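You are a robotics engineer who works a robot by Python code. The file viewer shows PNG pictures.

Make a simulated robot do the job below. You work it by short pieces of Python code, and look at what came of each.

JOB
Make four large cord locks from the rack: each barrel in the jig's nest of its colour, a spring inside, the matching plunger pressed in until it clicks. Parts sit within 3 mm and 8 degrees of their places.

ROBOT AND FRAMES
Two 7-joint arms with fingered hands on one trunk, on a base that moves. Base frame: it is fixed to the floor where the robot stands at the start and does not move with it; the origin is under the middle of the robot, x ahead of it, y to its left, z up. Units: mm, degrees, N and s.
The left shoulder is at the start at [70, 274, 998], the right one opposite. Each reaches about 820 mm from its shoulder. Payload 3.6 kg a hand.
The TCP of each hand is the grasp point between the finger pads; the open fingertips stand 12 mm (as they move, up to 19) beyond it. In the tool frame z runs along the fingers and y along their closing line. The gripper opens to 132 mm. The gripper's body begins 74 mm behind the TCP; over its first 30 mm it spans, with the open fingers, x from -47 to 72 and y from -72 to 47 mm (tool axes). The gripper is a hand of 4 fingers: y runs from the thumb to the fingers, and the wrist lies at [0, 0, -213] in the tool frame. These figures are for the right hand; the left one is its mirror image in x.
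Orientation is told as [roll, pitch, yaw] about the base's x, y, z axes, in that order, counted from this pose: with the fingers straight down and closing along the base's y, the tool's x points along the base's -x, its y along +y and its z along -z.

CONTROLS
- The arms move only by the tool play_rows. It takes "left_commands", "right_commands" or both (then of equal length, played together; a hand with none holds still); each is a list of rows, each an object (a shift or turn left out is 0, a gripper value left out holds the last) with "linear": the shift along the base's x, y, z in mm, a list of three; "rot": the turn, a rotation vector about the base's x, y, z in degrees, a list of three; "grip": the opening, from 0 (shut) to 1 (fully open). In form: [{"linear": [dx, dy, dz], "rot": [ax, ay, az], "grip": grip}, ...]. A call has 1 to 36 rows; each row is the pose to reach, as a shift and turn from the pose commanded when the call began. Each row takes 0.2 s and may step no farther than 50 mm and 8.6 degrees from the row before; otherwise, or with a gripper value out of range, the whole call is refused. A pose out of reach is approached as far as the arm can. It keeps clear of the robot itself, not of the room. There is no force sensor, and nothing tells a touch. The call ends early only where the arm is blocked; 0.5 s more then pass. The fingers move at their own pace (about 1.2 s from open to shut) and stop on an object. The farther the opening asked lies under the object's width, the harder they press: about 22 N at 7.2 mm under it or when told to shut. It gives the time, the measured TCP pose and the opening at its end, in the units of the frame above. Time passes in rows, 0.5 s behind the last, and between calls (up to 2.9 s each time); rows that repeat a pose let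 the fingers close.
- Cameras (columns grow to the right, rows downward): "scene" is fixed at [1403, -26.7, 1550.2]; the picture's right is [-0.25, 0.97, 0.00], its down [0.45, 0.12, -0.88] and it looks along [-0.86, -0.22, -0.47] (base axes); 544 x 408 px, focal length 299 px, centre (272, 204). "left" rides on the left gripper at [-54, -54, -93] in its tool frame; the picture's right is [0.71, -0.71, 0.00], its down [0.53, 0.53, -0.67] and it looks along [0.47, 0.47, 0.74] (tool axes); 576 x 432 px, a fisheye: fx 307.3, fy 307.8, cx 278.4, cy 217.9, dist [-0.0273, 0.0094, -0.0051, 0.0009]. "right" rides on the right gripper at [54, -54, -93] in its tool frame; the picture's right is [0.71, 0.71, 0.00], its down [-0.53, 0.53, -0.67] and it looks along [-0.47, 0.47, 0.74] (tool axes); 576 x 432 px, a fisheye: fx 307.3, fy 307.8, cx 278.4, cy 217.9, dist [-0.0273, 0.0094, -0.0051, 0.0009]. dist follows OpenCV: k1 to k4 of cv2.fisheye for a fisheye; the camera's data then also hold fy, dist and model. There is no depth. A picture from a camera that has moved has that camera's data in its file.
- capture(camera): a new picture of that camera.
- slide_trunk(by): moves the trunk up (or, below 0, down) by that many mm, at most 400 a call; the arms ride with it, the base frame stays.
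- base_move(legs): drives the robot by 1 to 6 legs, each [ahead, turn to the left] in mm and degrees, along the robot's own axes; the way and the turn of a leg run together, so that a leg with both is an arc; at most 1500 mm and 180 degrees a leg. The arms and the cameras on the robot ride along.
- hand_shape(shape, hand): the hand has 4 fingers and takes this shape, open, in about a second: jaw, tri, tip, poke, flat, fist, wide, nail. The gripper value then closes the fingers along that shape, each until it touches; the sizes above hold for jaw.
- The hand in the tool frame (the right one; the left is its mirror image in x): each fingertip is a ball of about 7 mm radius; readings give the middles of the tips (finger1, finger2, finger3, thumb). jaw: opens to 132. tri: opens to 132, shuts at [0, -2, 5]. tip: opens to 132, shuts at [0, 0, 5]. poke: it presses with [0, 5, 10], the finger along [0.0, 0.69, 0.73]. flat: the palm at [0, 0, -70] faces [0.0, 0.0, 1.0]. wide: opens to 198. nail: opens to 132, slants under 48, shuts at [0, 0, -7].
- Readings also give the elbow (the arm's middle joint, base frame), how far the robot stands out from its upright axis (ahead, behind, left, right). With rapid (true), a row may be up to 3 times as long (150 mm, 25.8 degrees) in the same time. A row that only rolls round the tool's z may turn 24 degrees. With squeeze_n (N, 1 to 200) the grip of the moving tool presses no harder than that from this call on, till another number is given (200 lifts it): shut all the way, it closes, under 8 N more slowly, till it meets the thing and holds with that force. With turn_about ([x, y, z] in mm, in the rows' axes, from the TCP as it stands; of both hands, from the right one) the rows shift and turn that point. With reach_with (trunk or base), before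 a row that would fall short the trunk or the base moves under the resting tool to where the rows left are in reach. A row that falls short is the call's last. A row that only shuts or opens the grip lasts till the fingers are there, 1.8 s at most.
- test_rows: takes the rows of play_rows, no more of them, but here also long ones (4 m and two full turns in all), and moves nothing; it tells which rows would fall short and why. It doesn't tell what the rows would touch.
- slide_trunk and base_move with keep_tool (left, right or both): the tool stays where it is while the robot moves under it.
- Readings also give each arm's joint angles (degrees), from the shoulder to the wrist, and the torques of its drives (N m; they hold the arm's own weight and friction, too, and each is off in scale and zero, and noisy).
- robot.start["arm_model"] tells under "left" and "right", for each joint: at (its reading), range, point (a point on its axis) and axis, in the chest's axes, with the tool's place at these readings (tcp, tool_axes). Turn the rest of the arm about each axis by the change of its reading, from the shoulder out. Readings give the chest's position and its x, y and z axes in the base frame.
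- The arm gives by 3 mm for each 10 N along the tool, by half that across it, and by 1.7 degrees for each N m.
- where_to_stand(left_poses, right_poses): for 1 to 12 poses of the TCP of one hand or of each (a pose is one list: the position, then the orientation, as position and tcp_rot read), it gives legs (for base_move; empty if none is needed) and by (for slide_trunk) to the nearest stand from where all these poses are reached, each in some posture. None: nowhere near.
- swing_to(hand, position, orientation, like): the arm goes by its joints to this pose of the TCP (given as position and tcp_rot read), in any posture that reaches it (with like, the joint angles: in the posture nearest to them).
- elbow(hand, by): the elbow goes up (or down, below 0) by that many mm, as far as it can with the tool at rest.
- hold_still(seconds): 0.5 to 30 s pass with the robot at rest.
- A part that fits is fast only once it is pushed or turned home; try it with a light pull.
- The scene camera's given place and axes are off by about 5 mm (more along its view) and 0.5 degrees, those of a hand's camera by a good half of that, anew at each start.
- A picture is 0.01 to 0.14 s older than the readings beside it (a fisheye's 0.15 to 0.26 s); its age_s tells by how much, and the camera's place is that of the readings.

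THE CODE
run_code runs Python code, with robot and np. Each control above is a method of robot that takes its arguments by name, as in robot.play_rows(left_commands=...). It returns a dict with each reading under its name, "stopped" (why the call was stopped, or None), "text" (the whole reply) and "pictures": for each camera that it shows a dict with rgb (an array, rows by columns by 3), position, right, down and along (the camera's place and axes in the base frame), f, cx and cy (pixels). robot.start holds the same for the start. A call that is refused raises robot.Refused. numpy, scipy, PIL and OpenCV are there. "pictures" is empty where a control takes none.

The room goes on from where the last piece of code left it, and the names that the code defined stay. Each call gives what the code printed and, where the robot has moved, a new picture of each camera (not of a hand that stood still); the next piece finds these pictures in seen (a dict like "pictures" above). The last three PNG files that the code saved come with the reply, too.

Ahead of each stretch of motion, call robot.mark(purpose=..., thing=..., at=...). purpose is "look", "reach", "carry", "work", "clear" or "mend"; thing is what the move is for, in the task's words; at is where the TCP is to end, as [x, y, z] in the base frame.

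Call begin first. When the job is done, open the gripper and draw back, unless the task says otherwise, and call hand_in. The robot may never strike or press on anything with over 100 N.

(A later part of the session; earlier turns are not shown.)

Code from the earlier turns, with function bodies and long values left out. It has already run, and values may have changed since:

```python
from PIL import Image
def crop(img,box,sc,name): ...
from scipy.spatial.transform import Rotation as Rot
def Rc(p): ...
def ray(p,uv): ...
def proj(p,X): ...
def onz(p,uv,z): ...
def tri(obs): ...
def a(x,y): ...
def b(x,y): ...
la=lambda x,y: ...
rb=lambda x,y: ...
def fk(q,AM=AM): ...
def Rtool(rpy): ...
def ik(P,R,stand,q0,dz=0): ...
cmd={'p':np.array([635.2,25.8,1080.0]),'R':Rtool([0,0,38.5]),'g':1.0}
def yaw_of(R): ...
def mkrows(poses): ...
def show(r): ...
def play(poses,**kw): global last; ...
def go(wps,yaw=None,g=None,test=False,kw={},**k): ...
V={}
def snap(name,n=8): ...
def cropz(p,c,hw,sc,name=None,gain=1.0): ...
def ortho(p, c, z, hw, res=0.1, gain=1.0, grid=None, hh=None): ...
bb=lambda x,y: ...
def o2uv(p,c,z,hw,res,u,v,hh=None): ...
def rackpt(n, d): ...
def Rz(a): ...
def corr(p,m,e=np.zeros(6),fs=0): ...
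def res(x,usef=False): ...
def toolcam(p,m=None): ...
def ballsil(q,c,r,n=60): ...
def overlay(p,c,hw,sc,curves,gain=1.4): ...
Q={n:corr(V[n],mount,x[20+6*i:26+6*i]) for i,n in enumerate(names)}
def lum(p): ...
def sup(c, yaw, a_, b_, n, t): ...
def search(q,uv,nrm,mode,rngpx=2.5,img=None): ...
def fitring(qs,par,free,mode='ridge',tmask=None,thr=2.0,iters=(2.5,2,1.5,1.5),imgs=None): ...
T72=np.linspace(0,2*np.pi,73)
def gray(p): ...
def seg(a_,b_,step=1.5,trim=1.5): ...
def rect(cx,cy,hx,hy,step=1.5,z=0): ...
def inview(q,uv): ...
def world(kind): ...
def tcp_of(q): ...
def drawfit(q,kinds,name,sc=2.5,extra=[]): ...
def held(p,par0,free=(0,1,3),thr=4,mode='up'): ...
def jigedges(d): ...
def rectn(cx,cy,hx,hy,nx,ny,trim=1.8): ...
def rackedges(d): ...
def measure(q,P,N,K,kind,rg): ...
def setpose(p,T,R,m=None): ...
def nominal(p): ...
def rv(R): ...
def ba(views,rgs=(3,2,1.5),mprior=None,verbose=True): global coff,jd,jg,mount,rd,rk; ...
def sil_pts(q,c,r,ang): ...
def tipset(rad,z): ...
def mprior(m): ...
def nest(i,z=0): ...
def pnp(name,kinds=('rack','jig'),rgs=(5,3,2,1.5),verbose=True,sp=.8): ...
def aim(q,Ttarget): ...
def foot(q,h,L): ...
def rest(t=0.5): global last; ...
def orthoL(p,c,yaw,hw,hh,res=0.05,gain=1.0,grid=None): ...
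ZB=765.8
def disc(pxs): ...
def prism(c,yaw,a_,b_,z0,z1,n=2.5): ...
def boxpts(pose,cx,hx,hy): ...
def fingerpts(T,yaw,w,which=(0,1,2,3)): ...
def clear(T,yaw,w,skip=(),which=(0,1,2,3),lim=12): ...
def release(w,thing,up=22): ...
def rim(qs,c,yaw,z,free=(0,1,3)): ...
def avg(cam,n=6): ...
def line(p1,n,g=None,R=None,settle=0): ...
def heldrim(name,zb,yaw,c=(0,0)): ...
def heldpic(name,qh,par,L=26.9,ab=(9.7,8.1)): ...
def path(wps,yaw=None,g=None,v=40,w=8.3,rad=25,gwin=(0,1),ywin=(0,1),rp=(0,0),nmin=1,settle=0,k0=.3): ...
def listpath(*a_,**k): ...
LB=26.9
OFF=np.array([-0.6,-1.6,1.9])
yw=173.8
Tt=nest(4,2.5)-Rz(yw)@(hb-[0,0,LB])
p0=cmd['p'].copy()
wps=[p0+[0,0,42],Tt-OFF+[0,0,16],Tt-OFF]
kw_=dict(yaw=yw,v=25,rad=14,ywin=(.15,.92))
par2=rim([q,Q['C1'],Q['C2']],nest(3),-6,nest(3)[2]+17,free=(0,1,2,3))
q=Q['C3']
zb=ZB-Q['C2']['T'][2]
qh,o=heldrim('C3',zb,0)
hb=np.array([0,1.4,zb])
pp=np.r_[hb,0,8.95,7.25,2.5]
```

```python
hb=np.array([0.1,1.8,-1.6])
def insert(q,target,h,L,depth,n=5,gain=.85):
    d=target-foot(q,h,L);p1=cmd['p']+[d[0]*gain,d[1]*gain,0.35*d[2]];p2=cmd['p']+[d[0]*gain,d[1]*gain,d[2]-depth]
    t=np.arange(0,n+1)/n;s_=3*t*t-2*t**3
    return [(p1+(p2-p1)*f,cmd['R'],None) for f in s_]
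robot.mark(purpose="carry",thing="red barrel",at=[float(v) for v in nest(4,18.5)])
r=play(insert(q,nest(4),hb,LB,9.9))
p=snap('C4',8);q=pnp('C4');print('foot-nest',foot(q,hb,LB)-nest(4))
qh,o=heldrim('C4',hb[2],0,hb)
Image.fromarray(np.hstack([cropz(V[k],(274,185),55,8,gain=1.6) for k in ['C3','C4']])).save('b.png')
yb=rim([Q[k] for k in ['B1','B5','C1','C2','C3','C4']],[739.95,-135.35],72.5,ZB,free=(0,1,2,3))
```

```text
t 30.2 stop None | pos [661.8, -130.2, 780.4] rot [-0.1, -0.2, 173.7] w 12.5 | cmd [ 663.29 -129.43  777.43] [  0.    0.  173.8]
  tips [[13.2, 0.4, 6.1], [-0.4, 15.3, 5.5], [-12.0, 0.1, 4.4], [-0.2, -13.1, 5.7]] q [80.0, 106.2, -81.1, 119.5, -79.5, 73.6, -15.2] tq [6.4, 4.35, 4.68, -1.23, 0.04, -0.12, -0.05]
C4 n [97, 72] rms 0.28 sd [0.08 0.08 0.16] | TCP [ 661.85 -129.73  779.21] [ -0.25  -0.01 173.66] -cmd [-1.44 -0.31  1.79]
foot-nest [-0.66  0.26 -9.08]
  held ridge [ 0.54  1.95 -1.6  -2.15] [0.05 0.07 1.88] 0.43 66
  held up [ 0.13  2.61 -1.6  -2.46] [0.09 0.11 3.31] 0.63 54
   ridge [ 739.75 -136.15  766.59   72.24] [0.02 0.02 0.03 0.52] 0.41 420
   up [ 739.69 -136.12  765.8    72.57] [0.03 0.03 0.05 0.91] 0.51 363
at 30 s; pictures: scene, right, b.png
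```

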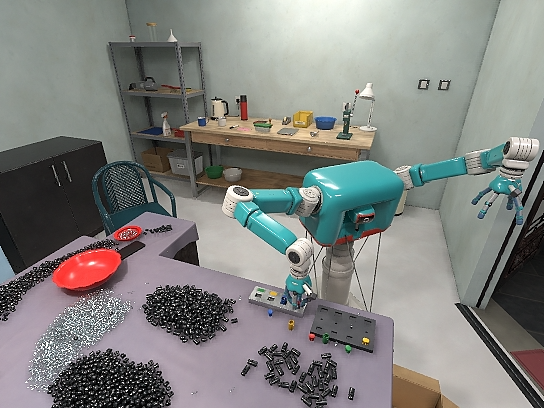

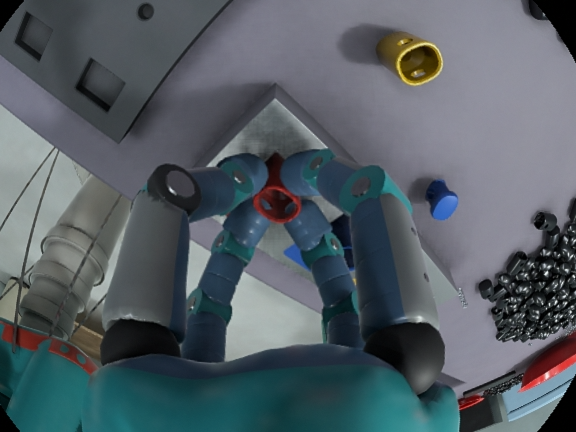

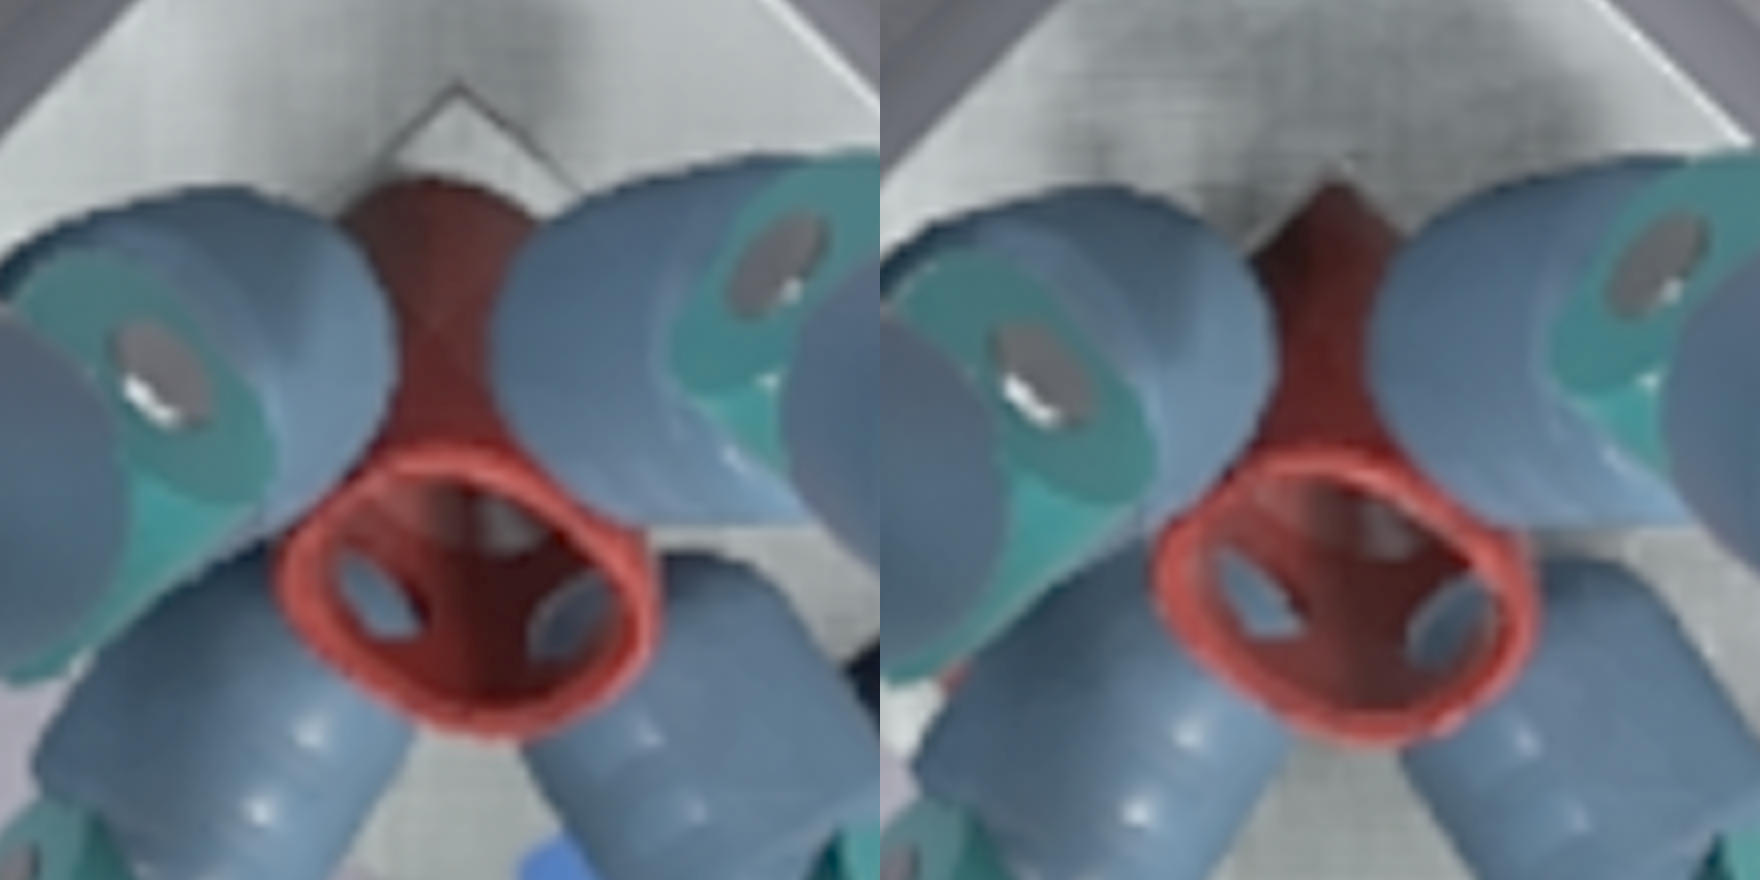

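```python
ZB=766.4;LB=27.2
OFF=np.array([-1.1,-0.9,1.8])
release(32,"red barrel")
T=np.array([739.75,-136.1,781])
robot.mark(purpose="reach",thing="yellow barrel",at=[739.8,-136.1,766.8])
p0=cmd['p'].copy()
r=go([p0+[0,0,28],T-OFF+[0,0,20],T-OFF],yaw=162.3,v=25,rad=14,ywin=(.2,.7))
p=snap('D1',8);q=pnp('D1')
par=rim([q],T,72.3,ZB)
drawfit(q,['jig','rack'],'a.png',extra=[(proj(q,sup(par[:3],*par[3:],T72)),(255,255,255))])
```

```text
t 31.5 stop None | pos [661.4, -129.7, 779.9] rot [0.0, -0.2, 173.8] w 31.4 | cmd [ 663.29 -129.43  777.43] [  0.    0.  173.8]
  tips [[23.5, 0.3, 5.3], [-0.1, 21.9, 5.0], [-22.1, 0.3, 5.4], [-0.4, -22.8, 6.1]] q [79.9, 106.2, -81.1, 119.6, -79.6, 73.5, -15.1] tq [6.53, 5.07, 4.69, -0.78, 0.02, 0.33, 0.0]
t 33.4 stop None | pos [739.6, -136.7, 781.3] rot [0.3, 0.0, 162.2] w 31.3 | cmd [ 740.85 -135.2   779.2 ] [  0.    0.  162.3]
  tips [[23.5, 0.3, 5.3], [-0.2, 23.7, 5.5], [-22.1, 0.3, 5.4], [-0.4, -22.8, 6.1]] q [78.8, 99.3, -79.6, 100.3, -77.7, 77.0, -16.1] tq [8.19, 6.23, 5.33, -0.7, -0.04, 0.13, -0.03]
D1 n [233, 116] rms 0.45 sd [0.12 0.12 0.16] | TCP [ 740.99 -136.41  781.24] [  0.13   0.13 162.18] -cmd [ 0.14 -1.21  2.04]
   ridge [ 739.88 -136.39  766.4    70.23] [0.06 0.04 1.25] 0.4 70
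   up [ 740.31 -136.51  766.4    66.63] [0.06 0.07 2.45] 0.42 68
at 33 s; pictures: scene, right, a.png
```

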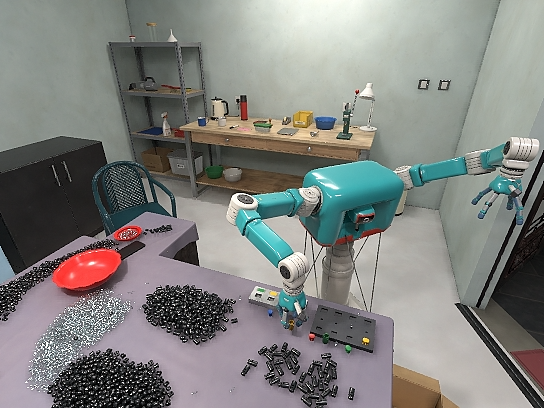

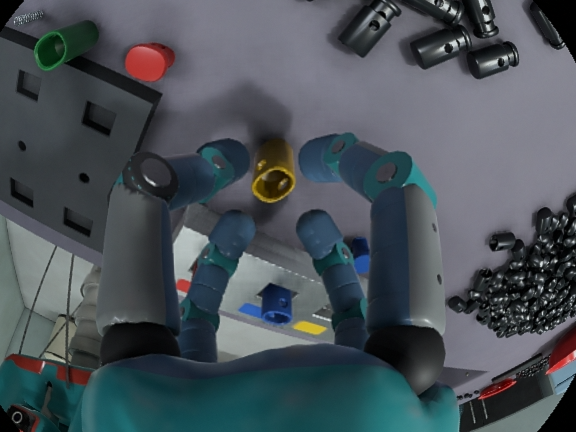

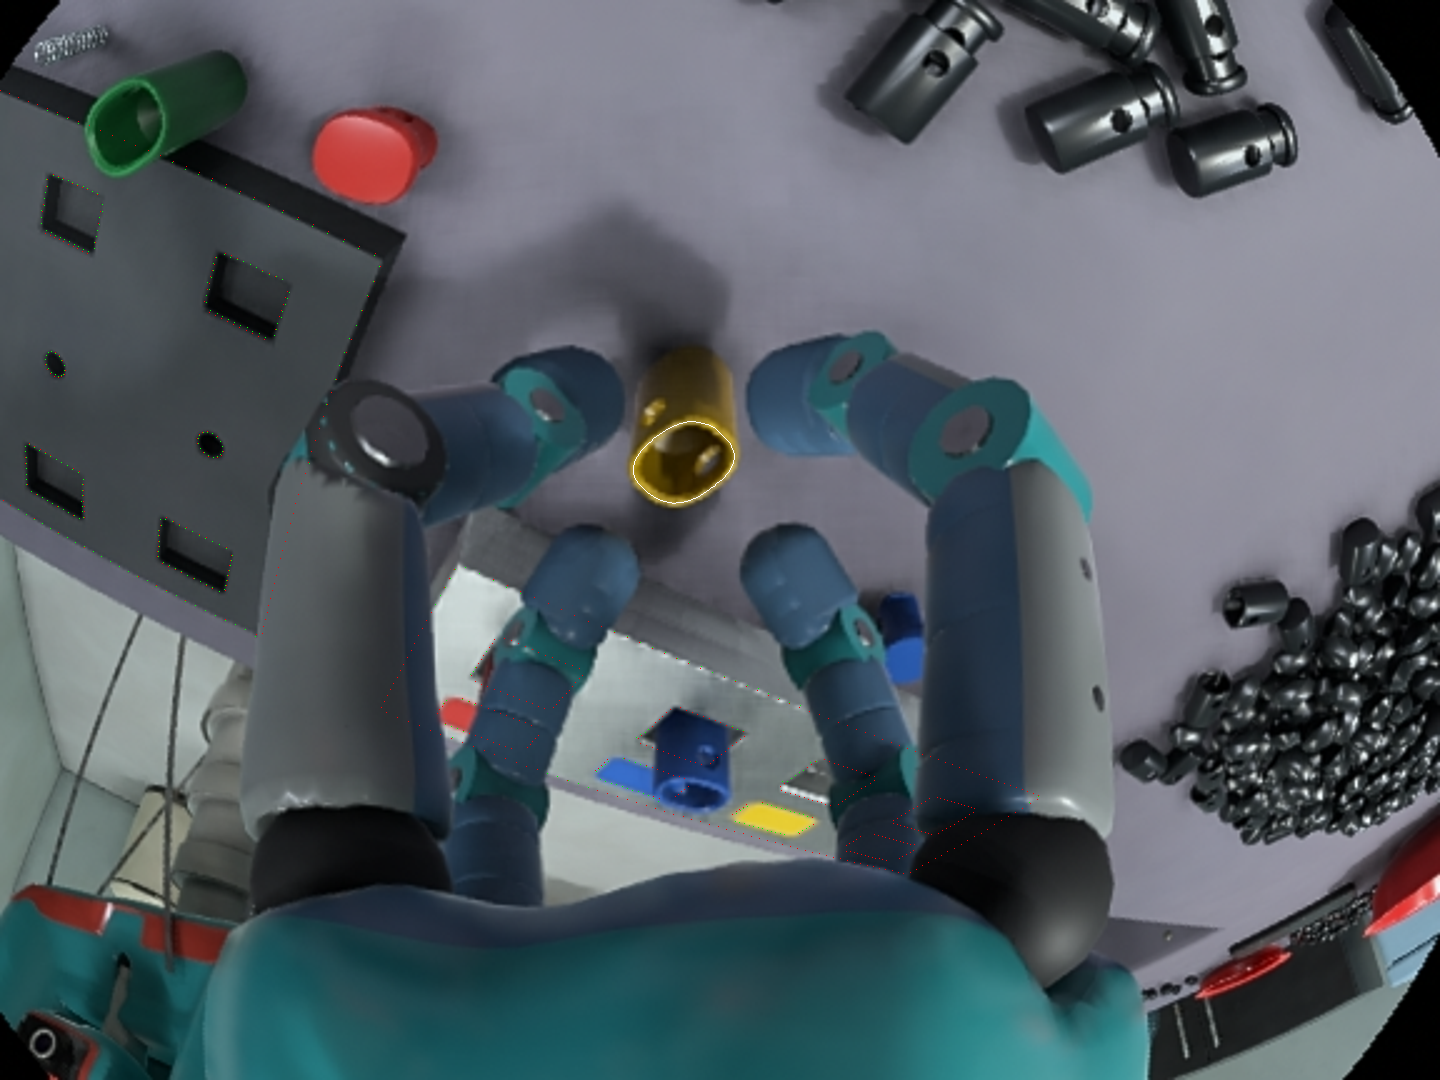

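```python
robot.mark(purpose="reach",thing="yellow barrel",at=[739.9,-136.3,767])
tg=aim(q,[740.0,-136.3,766.8])
r=play(line(tg,4,settle=1)+[(tg,cmd['R'],0.0)]*2,squeeze_n=7)
p=snap('D2',8);q=pnp('D2')
zb=ZB-q['T'][2];qh,o=heldrim('D2',zb,-90)
Image.fromarray(np.hstack([heldpic('D2',qh,o[0],LB),orthoL(qh,o[0][:3],0,17.28,17.28,.04,1.6,None)[:864,:864]])).save('a.png')
```

```text
t 35.7 stop None | pos [737.9, -136.4, 767.4] rot [0.3, 0.0, 162.2] w 12.0 | cmd [ 739.86 -135.09  764.76] [  0.    0.  162.3]
  tips [[13.3, -0.5, 5.3], [-0.2, 13.5, 4.4], [-14.0, 0.1, 5.4], [0.3, -11.9, 5.2]] q [77.3, 98.7, -80.2, 100.6, -78.5, 74.9, -15.7] tq [7.65, 5.95, 5.22, -0.62, -0.01, 0.22, 0.03]
D2 n [210, 61] rms 0.53 sd [0.16 0.11 0.19] | TCP [ 739.69 -135.81  766.89] [  0.1    0.15 162.23] -cmd [-0.16 -0.71  2.13]
  held ridge [  0.91   1.88  -0.49 -90.85] [0.05 0.03 1.06] 0.29 70
  held up [  0.35   1.7   -0.49 -97.08] [0.07 0.1  3.32] 0.48 65
at 36 s; pictures: scene, right, a.png
```

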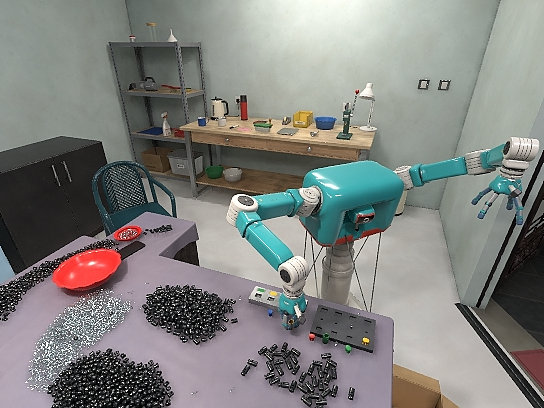

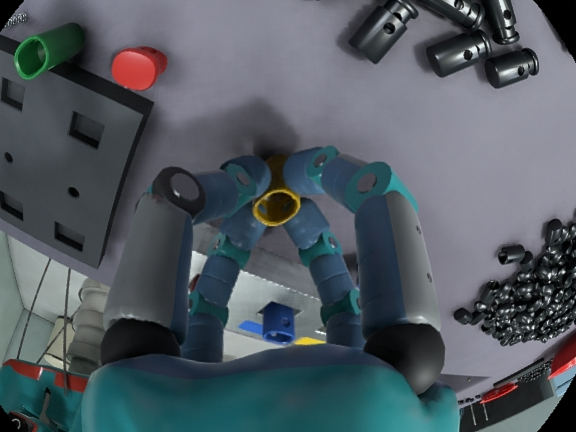

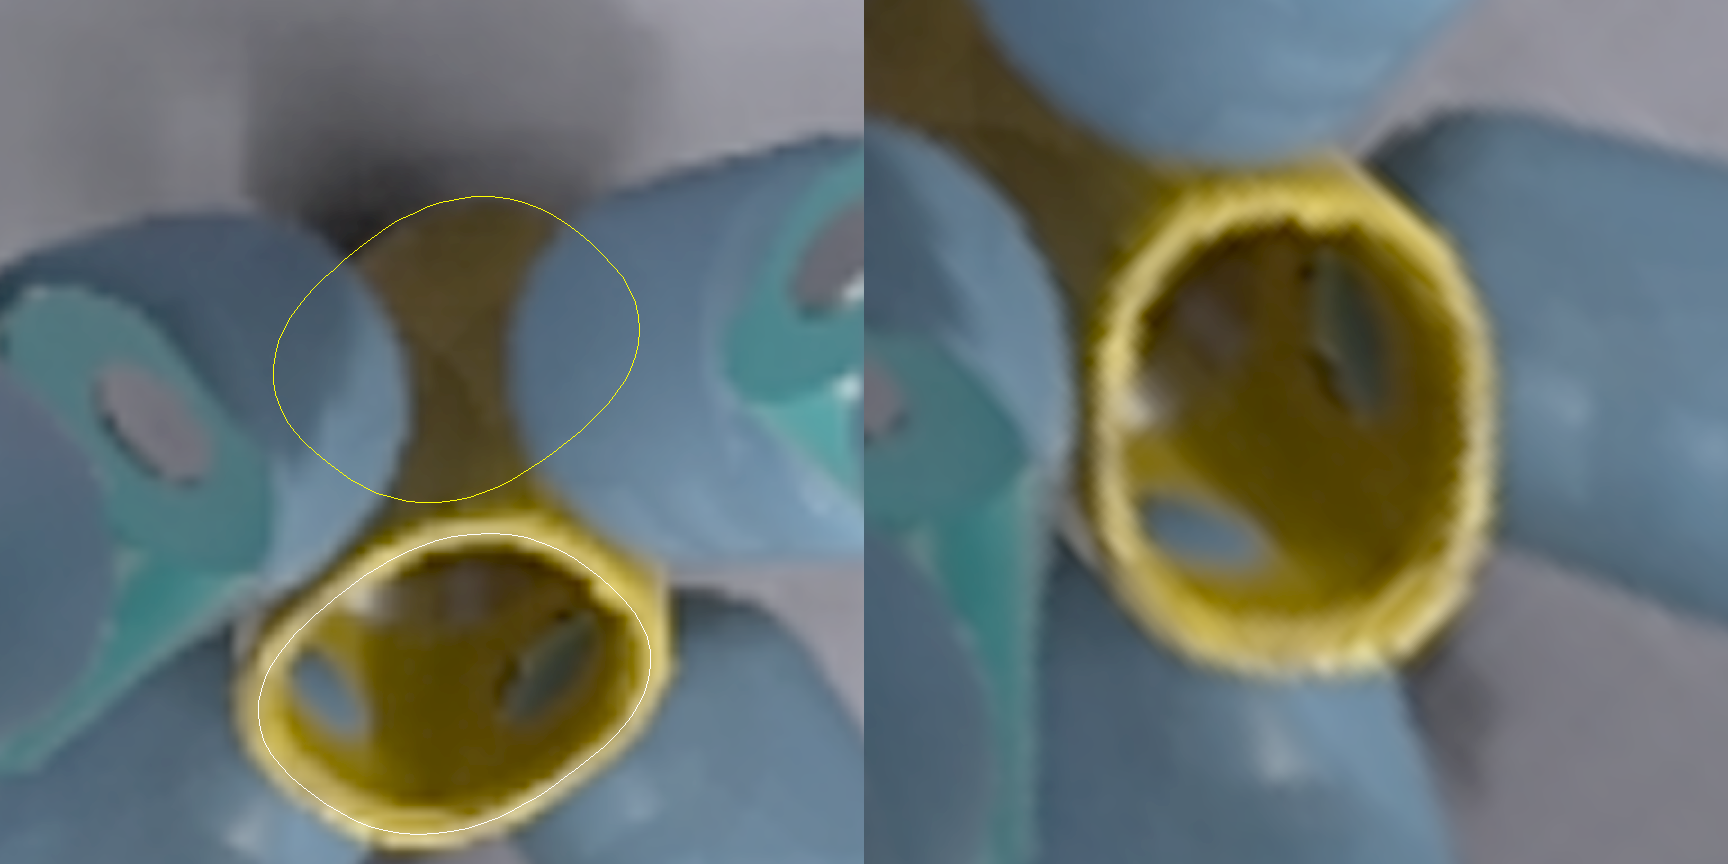

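```python
hb=np.array([0.8,1.85,zb]);yw=84.3
Tt=nest(2,2.5)-Rz(yw)@(hb-[0,0,LB])
OFF=np.array([-1.0,-1.9,1.6])
p0=cmd['p'].copy()
robot.mark(purpose="carry",thing="yellow barrel",at=[float(v) for v in Tt-[0,0,12]])
r=go([p0+[0,0,44],Tt-OFF+[0,0,20],Tt-OFF],yaw=yw,v=25,rad=14,ywin=(.12,.8))
p=snap('D3',8);q=pnp('D3')
qh,o=heldrim('D3',zb,-90,hb)
print('foot-nest',foot(q,hb,LB)-nest(2))
drawfit(q,['jig','rack'],'a.png')
```

```text
t 38.7 stop None | pos [654.0, -228.3, 790.2] rot [0.2, 0.3, 84.2] w 12.6 | cmd [ 654.55 -226.41  788.37] [ 0.   0.  84.3]
  tips [[13.3, -0.5, 5.3], [-0.2, 13.5, 4.4], [-14.0, 0.1, 5.4], [0.3, -11.9, 5.2]] q [77.6, 122.3, -85.2, 121.0, -75.9, 70.5, 58.0] tq [3.1, 4.49, 4.35, -0.86, -0.06, 0.2, 0.01]
D3 n [242, 158] rms 0.29 sd [0.08 0.06 0.13] | TCP [ 654.45 -228.98  790.41] [ 0.19  0.15 84.54] -cmd [-0.09 -2.58  2.04]
  held ridge [  0.76   2.03  -0.49 -92.59] [0.15 0.08 2.93] 0.61 54
  held up [  0.51   1.62  -0.49 -91.52] [0.05 0.04 1.65] 0.37 53
foot-nest [ 0.8  -0.74  2.94]
at 39 s; pictures: scene, right, a.png
```

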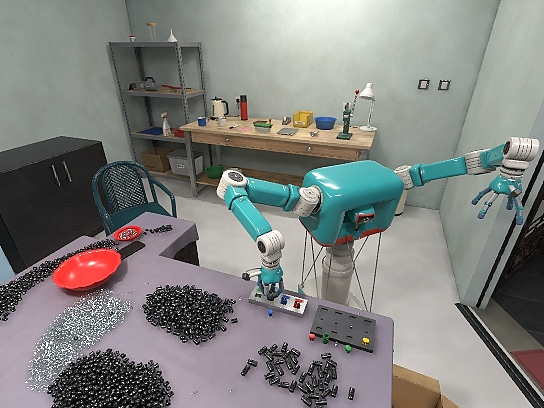

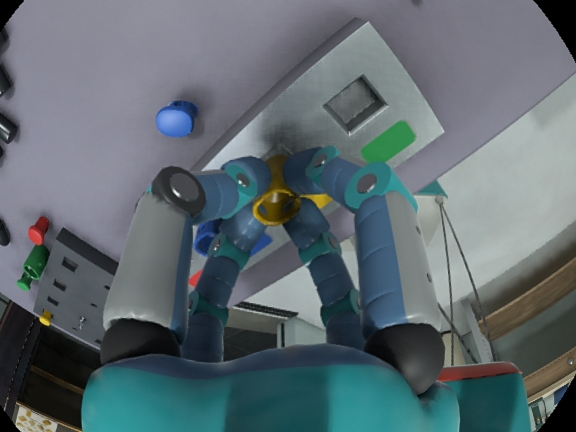

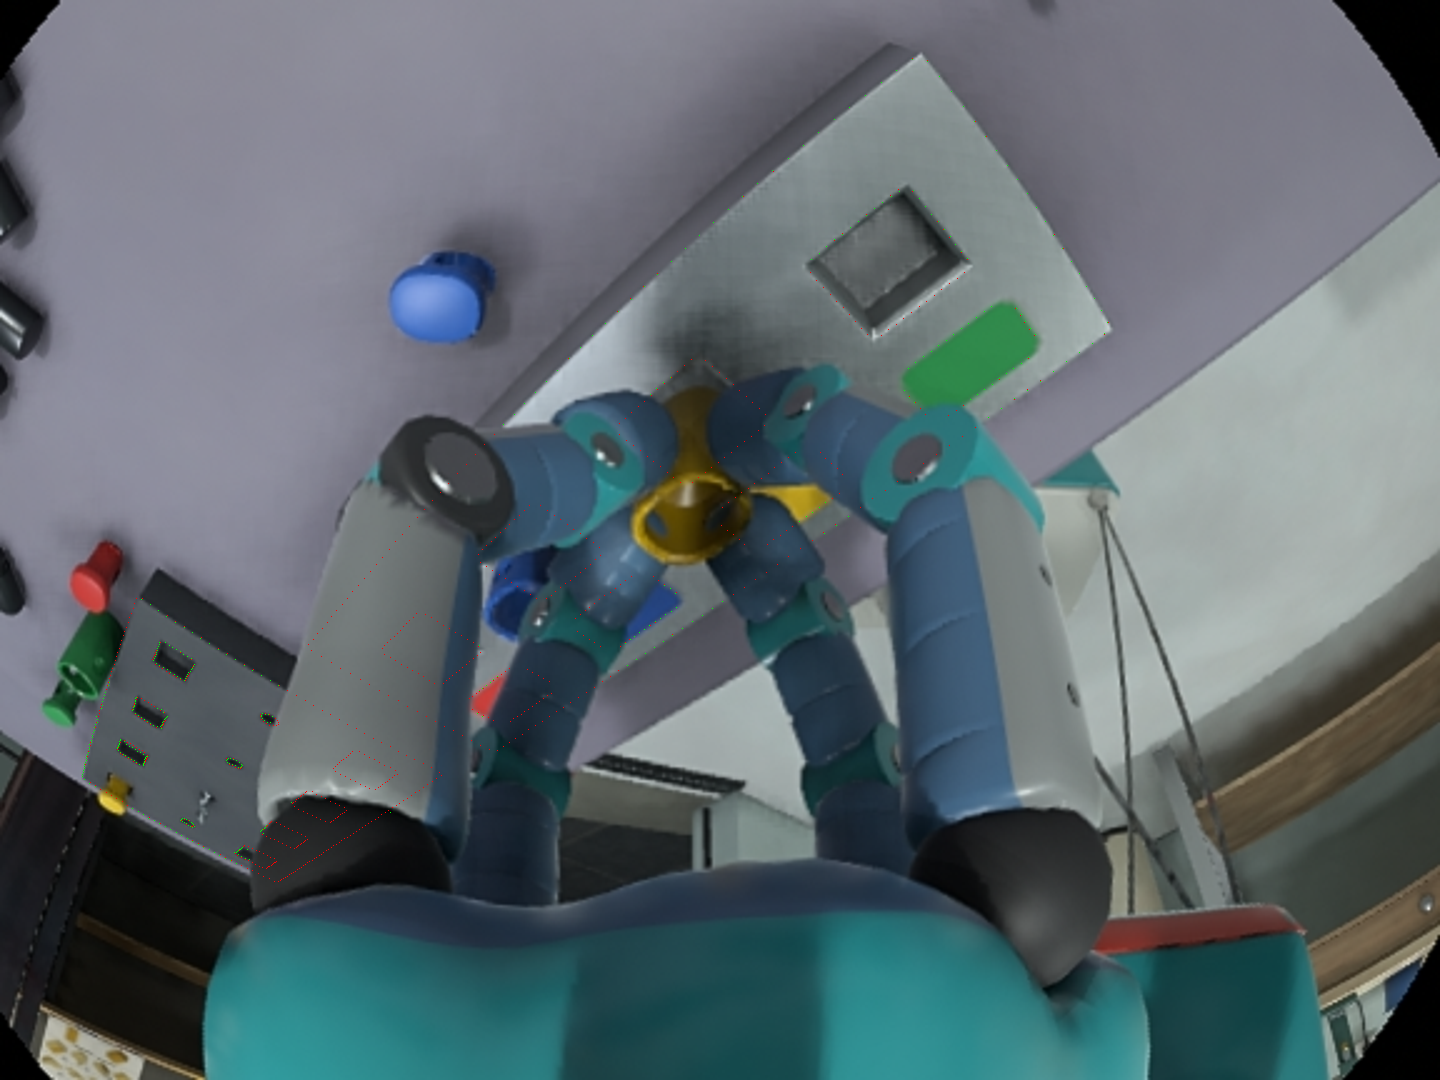

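```python
robot.mark(purpose="carry",thing="yellow barrel",at=[float(v) for v in nest(2,18)])
r=play(insert(q,nest(2),hb,LB,9.7,gain=.75))
p=snap('D4',8);q=pnp('D4');print('foot-nest',foot(q,hb,LB)-nest(2))
qh,o=heldrim('D4',hb[2],-90,hb)
Image.fromarray(np.hstack([cropz(V[k],(274,185),55,8,gain=1.6) for k in ['D3','D4']])).save('b.png')
gb=rim([Q[k] for k in ['R2','D1','D2']],[763.3,-22.8],48,ZB,free=(0,1,3))
gb=rim([Q[k] for k in ['D1','D2']],[763.3,-22.8],48,ZB,free=(0,1,3))
Image.fromarray(np.hstack([orthoL(Q[v],[763,-23,ZB],0,16,16,.06,1.3,5) for v in ['R2','D1','D2']])).save('a.png')
```

```text
t 40.1 stop None | pos [653.5, -226.8, 778.9] rot [0.1, 0.3, 84.3] w 12.7 | cmd [ 653.95 -225.85  775.73] [ 0.   0.  84.3]
  tips [[13.3, -0.5, 5.3], [-0.2, 13.5, 4.4], [-14.0, 0.1, 5.4], [0.3, -11.9, 5.2]] q [76.4, 121.5, -86.2, 121.3, -77.1, 68.3, 58.6] tq [2.99, 4.8, 3.87, -0.97, -0.05, 0.23, 0.08]
D4 n [219, 140] rms 0.3 sd [0.07 0.06 0.12] | TCP [ 653.27 -227.36  777.99] [ 0.19  0.16 84.35] -cmd [-0.68 -1.51  2.26]
foot-nest [-0.38  0.88 -9.48]
  held ridge [  1.05   1.89  -0.49 -89.56] [0.12 0.09 2.92] 0.6 50
  held up [  0.52   1.63  -0.49 -92.28] [0.05 0.04 1.62] 0.38 54
   ridge [763.28 -22.44 766.4   41.28] [0.02 0.02 0.44] 0.22 205
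   up [763.69 -23.08 766.4   42.2 ] [0.05 0.05 1.79] 0.54 203
   ridge [763.28 -22.47 766.4   41.45] [0.02 0.02 0.45] 0.22 132
   up [763.64 -23.17 766.4   44.79] [0.04 0.04 1.49] 0.45 128
at 40 s; pictures: scene, right, b.png, a.png
```

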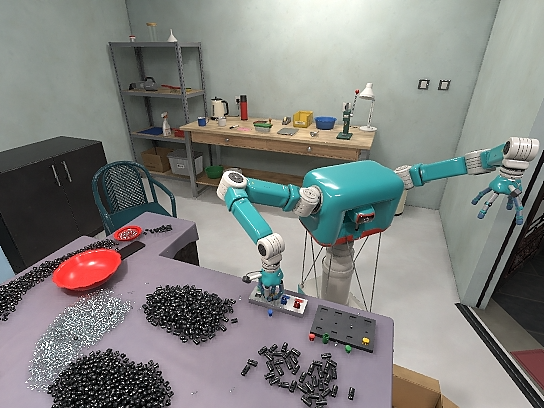

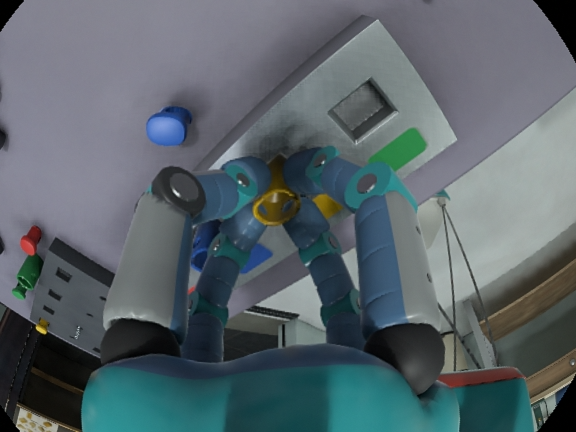

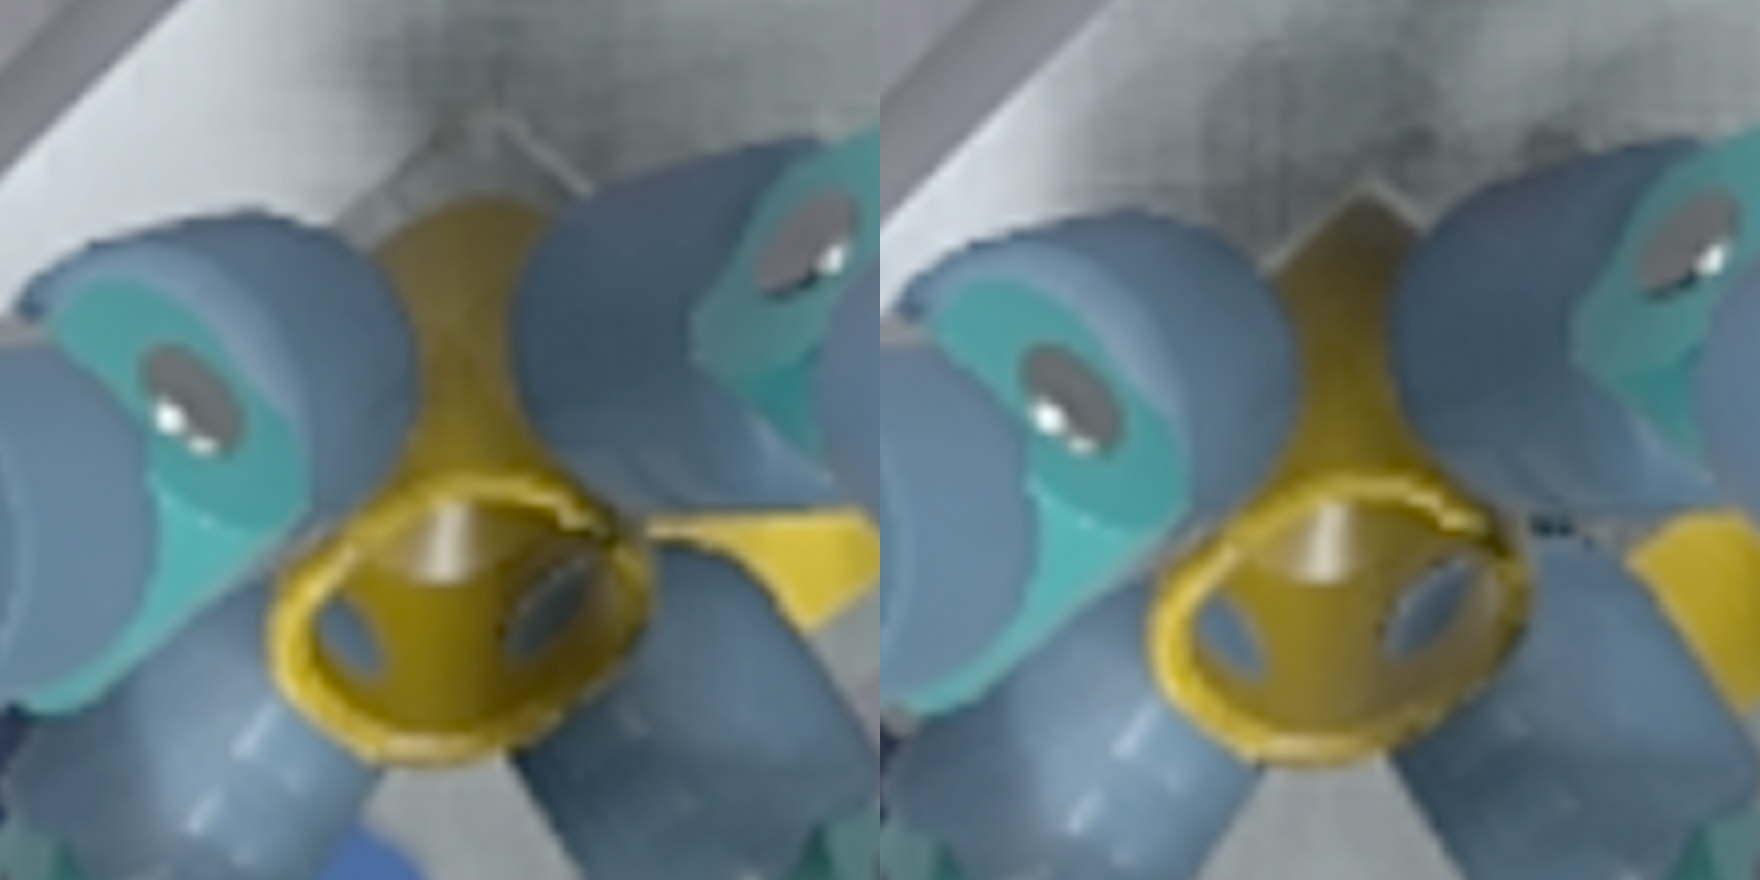

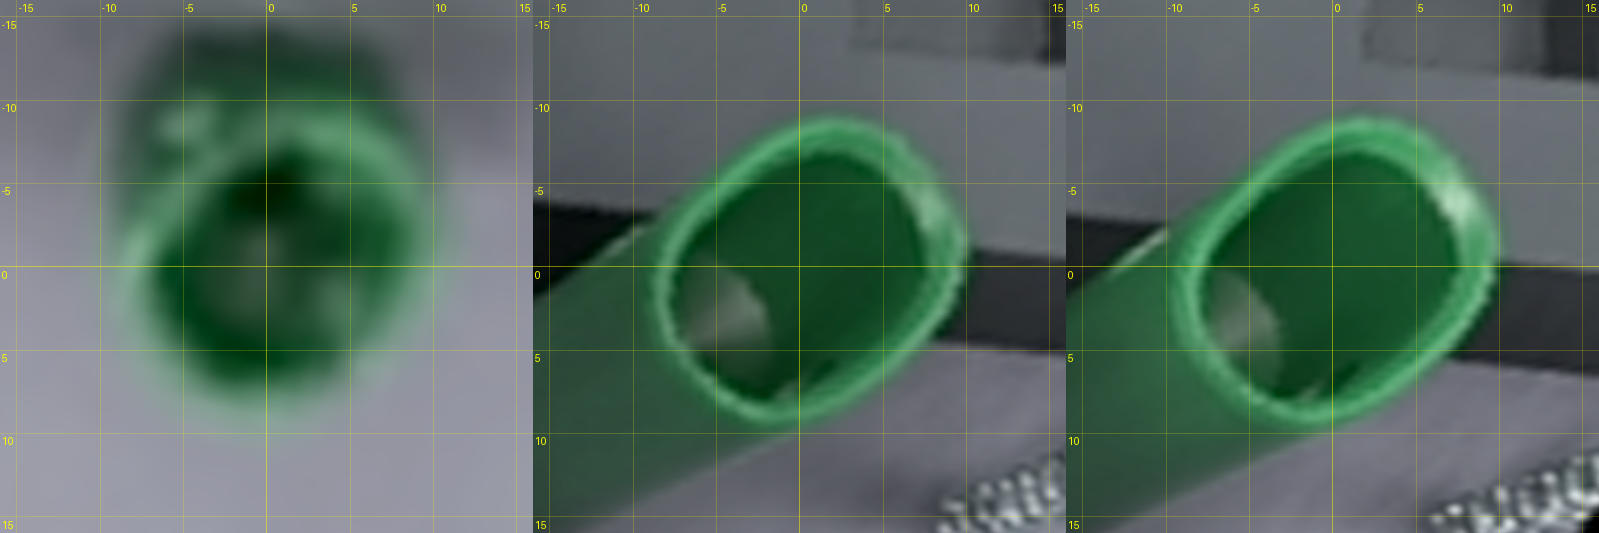

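```python
OFF=np.array([-0.5,-1.3,2.0])
release(33,"yellow barrel")
HG=np.array([0.2,0.8,0]);yw=131.5
T=np.array([763.3,-22.5,781])-Rz(yw)@HG
robot.mark(purpose="reach",thing="green barrel",at=[763.3,-22.5,766.8])
p0=cmd['p'].copy()
r=go([p0+[0,0,32],T-OFF+[0,0,24],T-OFF],yaw=yw,v=38,rad=14,ywin=(.15,.7))
p=snap('E1',8);q=pnp('E1')
par=rim([q],[763.3,-22.5],41.5,ZB)
drawfit(q,['jig','rack'],'a.png',extra=[(proj(q,sup(par[:3],*par[3:],T72)),(255,255,255))])
```

```text
t 41.6 stop None | pos [651.4, -227.5, 778.2] rot [0.2, 0.2, 84.3] w 31.5 | cmd [ 653.95 -225.85  775.73] [ 0.   0.  84.3]
  tips [[23.1, 0.1, 5.3], [0.0, 22.9, 6.2], [-22.3, 0.0, 4.4], [-0.8, -22.8, 5.7]] q [76.4, 121.7, -86.3, 121.3, -77.0, 68.2, 58.4] tq [4.25, 4.58, 4.28, -0.66, 0.3, -0.11, -0.08]
t 44.4 stop None | pos [763.0, -20.5, 781.2] rot [0.2, 0.2, 131.7] w 31.4 | cmd [764.53 -20.82 779.  ] [  0.    0.  131.5]
  tips [[23.1, 0.1, 5.3], [0.0, 22.9, 6.2], [-24.2, 0.3, 5.7], [-0.8, -22.8, 5.7]] q [83.6, 79.6, -77.2, 86.7, -81.0, 82.8, 21.8] tq [11.2, 6.38, 4.87, -0.21, -0.08, 0.16, 0.07]
E1 n [216, 127] rms 0.44 sd [0.12 0.12 0.15] | TCP [764.29 -21.08 781.97] [  0.16  -0.02 131.58] -cmd [-0.24 -0.26  2.97]
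   ridge [763.37 -22.72 766.4   40.66] [0.03 0.03 0.9 ] 0.28 62
   up [763.76 -23.11 766.4   34.11] [0.06 0.06 2.06] 0.42 62
at 44 s; pictures: scene, right, a.png
```

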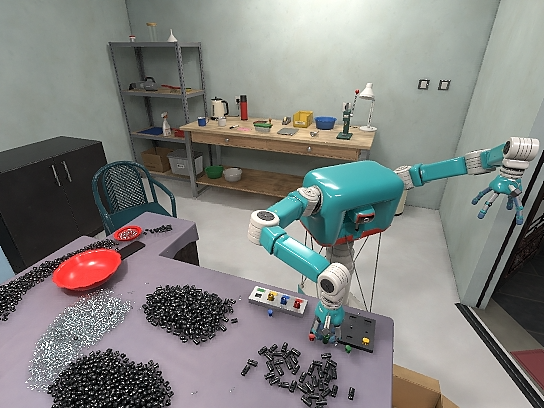

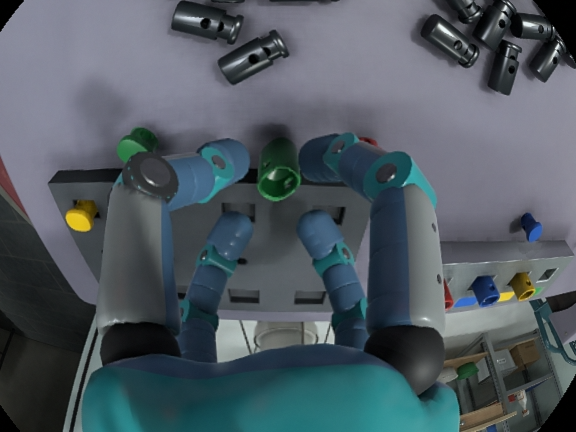

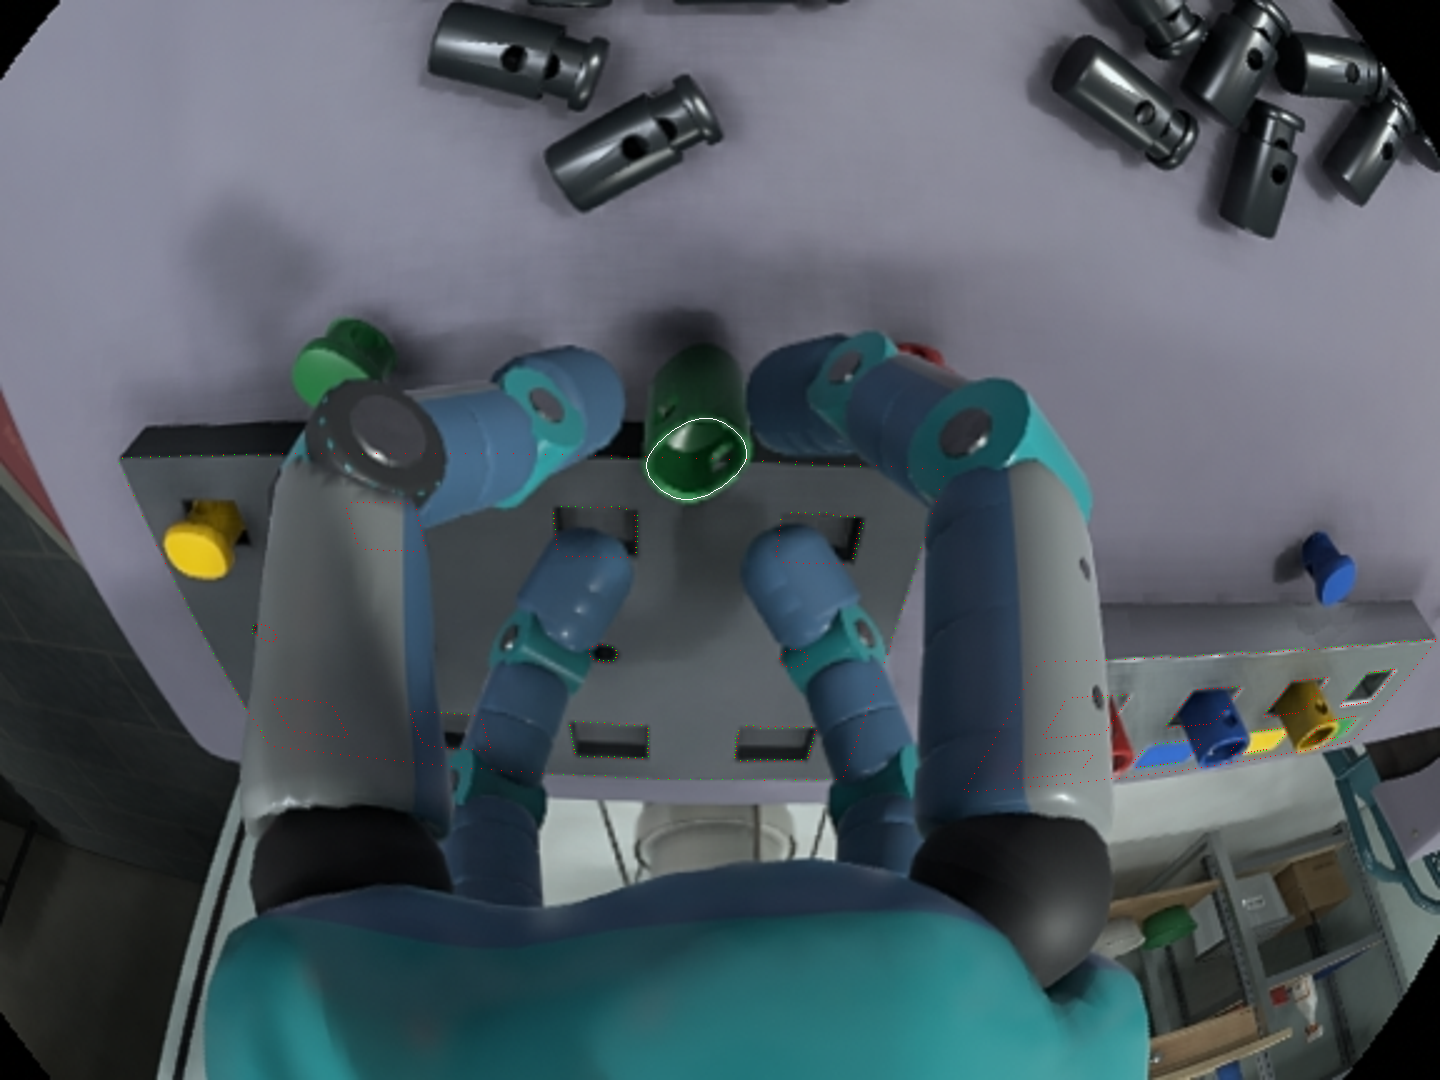

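```python
robot.mark(purpose="reach",thing="green barrel",at=[763.4,-22.7,767])
Tg=np.array([763.4,-22.7,766.8])-Rz(yw)@HG
tg=aim(q,Tg);tg[2]=766.8-2.1;tg[:2]+=[.2,-.1]
r=play(line(tg,4,settle=1)+[(tg,cmd['R'],0.0)]*2,squeeze_n=7)
p=snap('E2',8);q=pnp('E2')
zb=ZB-q['T'][2];qh,o=heldrim('E2',zb,-90)
Image.fromarray(np.hstack([heldpic('E2',qh,o[0],LB),orthoL(qh,o[0][:3],0,17.28,17.28,.04,1.6,None)[:864,:864]])).save('a.png')
for i in (2,3):
    print('nest',i);par2=rim([Q['E1'],Q['E2']],nest(i),-6,777.6);print(par2[:3]-nest(i))
```

```text
t 47.0 stop None | pos [764.3, -23.2, 768.4] rot [0.2, 0.2, 131.7] w 11.8 | cmd [764.57 -22.16 764.7 ] [  0.    0.  131.5]
  tips [[15.1, -0.1, 5.2], [0.4, 12.8, 5.0], [-14.2, 0.2, 6.0], [0.5, -12.5, 5.5]] q [82.1, 79.4, -77.5, 86.9, -81.7, 81.1, 21.8] tq [11.52, 5.75, 4.94, -0.56, -0.01, 0.21, 0.01]
E2 n [201, 120] rms 0.46 sd [0.13 0.13 0.15] | TCP [764.13 -22.49 766.8 ] [  0.13  -0.03 131.48] -cmd [-0.44 -0.33  2.1 ]
  held ridge [  0.3    1.45  -0.4  -89.95] [0.06 0.04 1.14] 0.37 65
  held up [ -0.28   1.36  -0.4  -95.9 ] [0.07 0.06 2.19] 0.49 63
nest 2
   ridge [ 651.67 -227.74  777.6   -10.54] [0.04 0.06 0.98] 0.16 144
   up [ 651.71 -227.56  777.6   -22.66] [0.13 0.17 1.43] 0.34 144
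[-0.12 -0.42 17.81]
nest 3
   ridge [ 656.46 -180.85  777.6     0.58] [0.2  0.2  7.02] 0.51 129
   up [ 656.21 -180.5   777.6    12.98] [0.17 0.16 6.94] 0.52 139
[-0.54 -1.37 17.81]
at 47 s; pictures: scene, right, a.png
```

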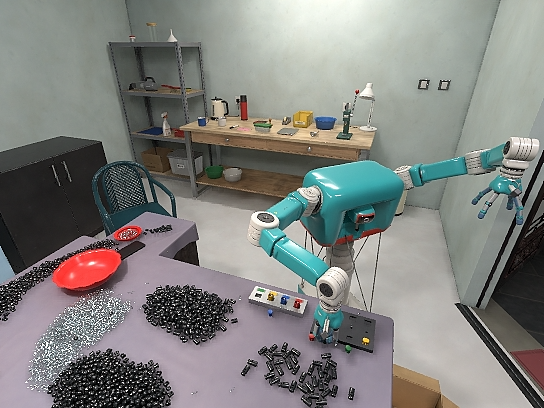

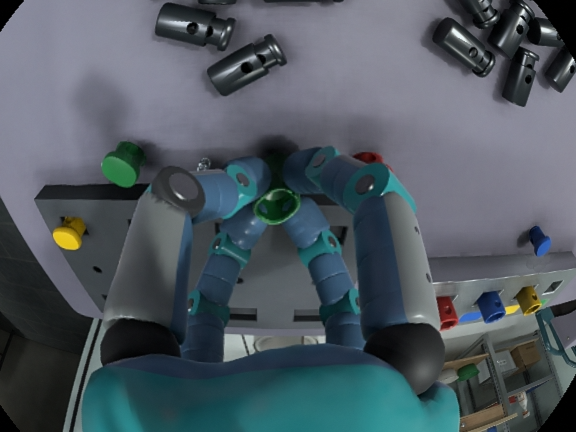

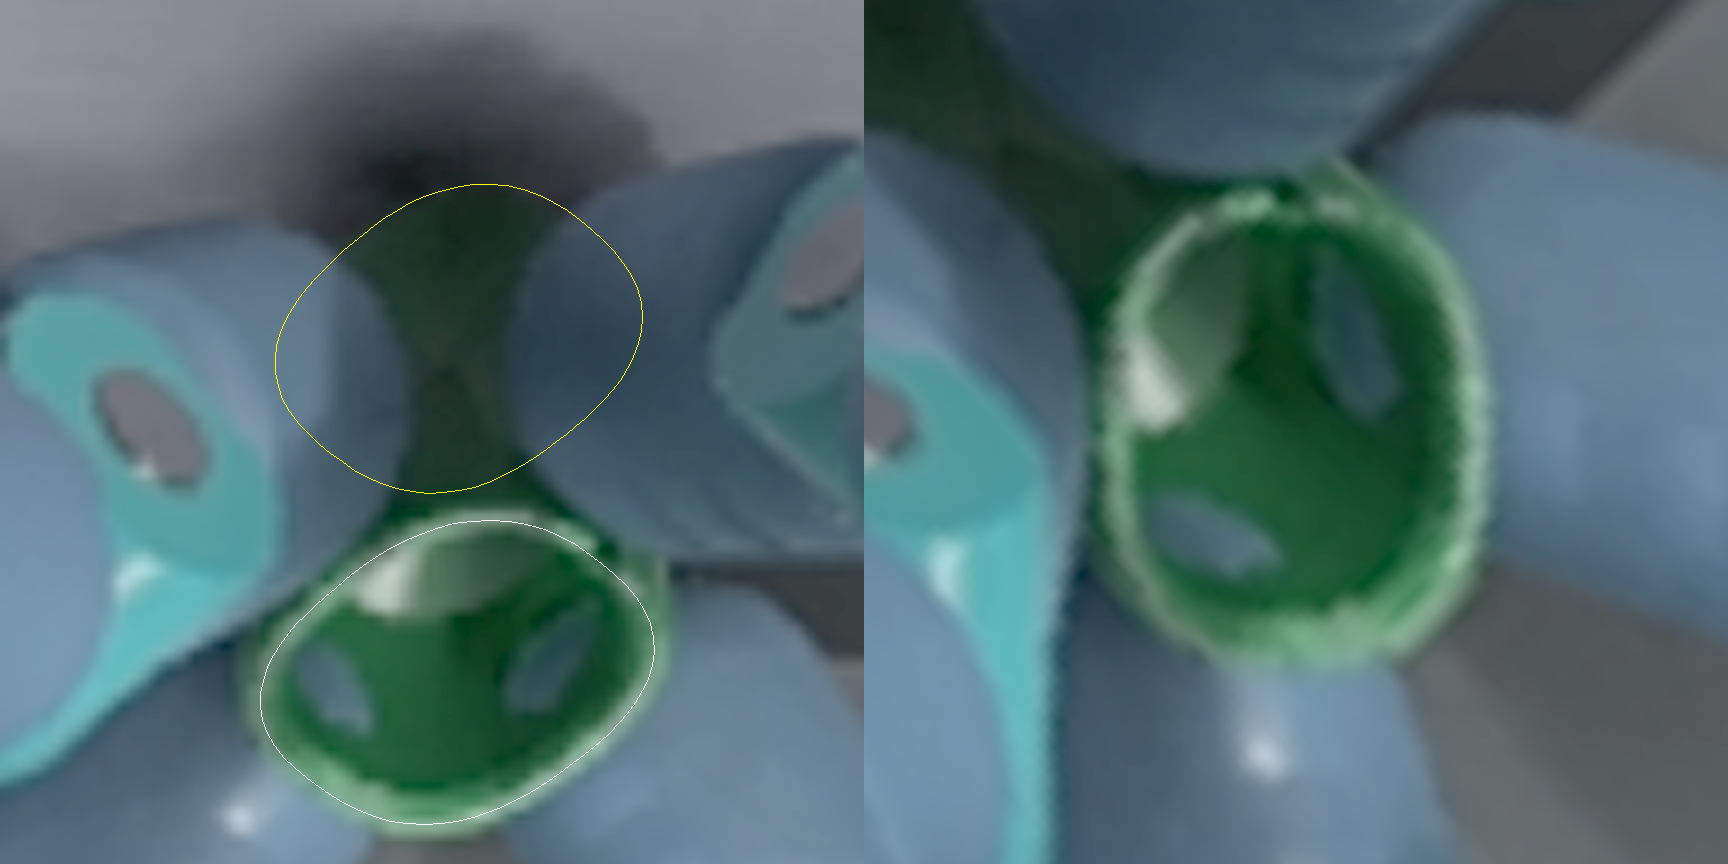

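```python
hb=np.array([0.3,1.45,zb]);yw=83.8
Tt=nest(1,2.5)-Rz(yw)@(hb-[0,0,LB])
OFF=np.array([-0.6,-1.7,1.9])
p0=cmd['p'].copy()
robot.mark(purpose="carry",thing="green barrel",at=[float(v) for v in Tt-[0,0,12]])
r=go([p0+[0,0,48],Tt-OFF+[0,0,30],Tt-OFF],yaw=yw,v=42,rad=16,ywin=(.12,.7),settle=1)
p=snap('E3',8);q=pnp('E3')
qh,o=heldrim('E3',zb,-90,hb)
print('foot-nest',foot(q,hb,LB)-nest(1))
drawfit(q,['jig','rack'],'a.png')
```

```text
t 50.0 stop None | pos [647.2, -275.0, 789.4] rot [0.2, 0.1, 83.8] w 11.8 | cmd [ 648.58 -273.92  787.98] [ 0.   0.  83.8]
  tips [[15.1, -0.1, 5.2], [0.4, 12.8, 5.0], [-13.3, -0.5, 5.2], [0.5, -12.5, 5.5]] q [76.1, 128.9, -88.4, 120.0, -74.2, 68.1, 49.3] tq [2.01, 4.51, 4.18, -0.96, -0.05, 0.21, 0.05]
E3 n [252, 87] rms 0.35 sd [0.11 0.13 0.22] | TCP [ 647.96 -276.23  789.58] [ 0.2  -0.05 83.86] -cmd [-0.61 -2.31  1.6 ]
  held ridge [  -0.38    1.19   -0.4  -103.57] [0.12 0.1  2.36] 0.61 52
  held up [ -0.07   0.82  -0.4  -89.42] [0.07 0.07 2.52] 0.48 62
foot-nest [-0.11 -0.57  2.2 ]
at 50 s; pictures: scene, right, a.png
```

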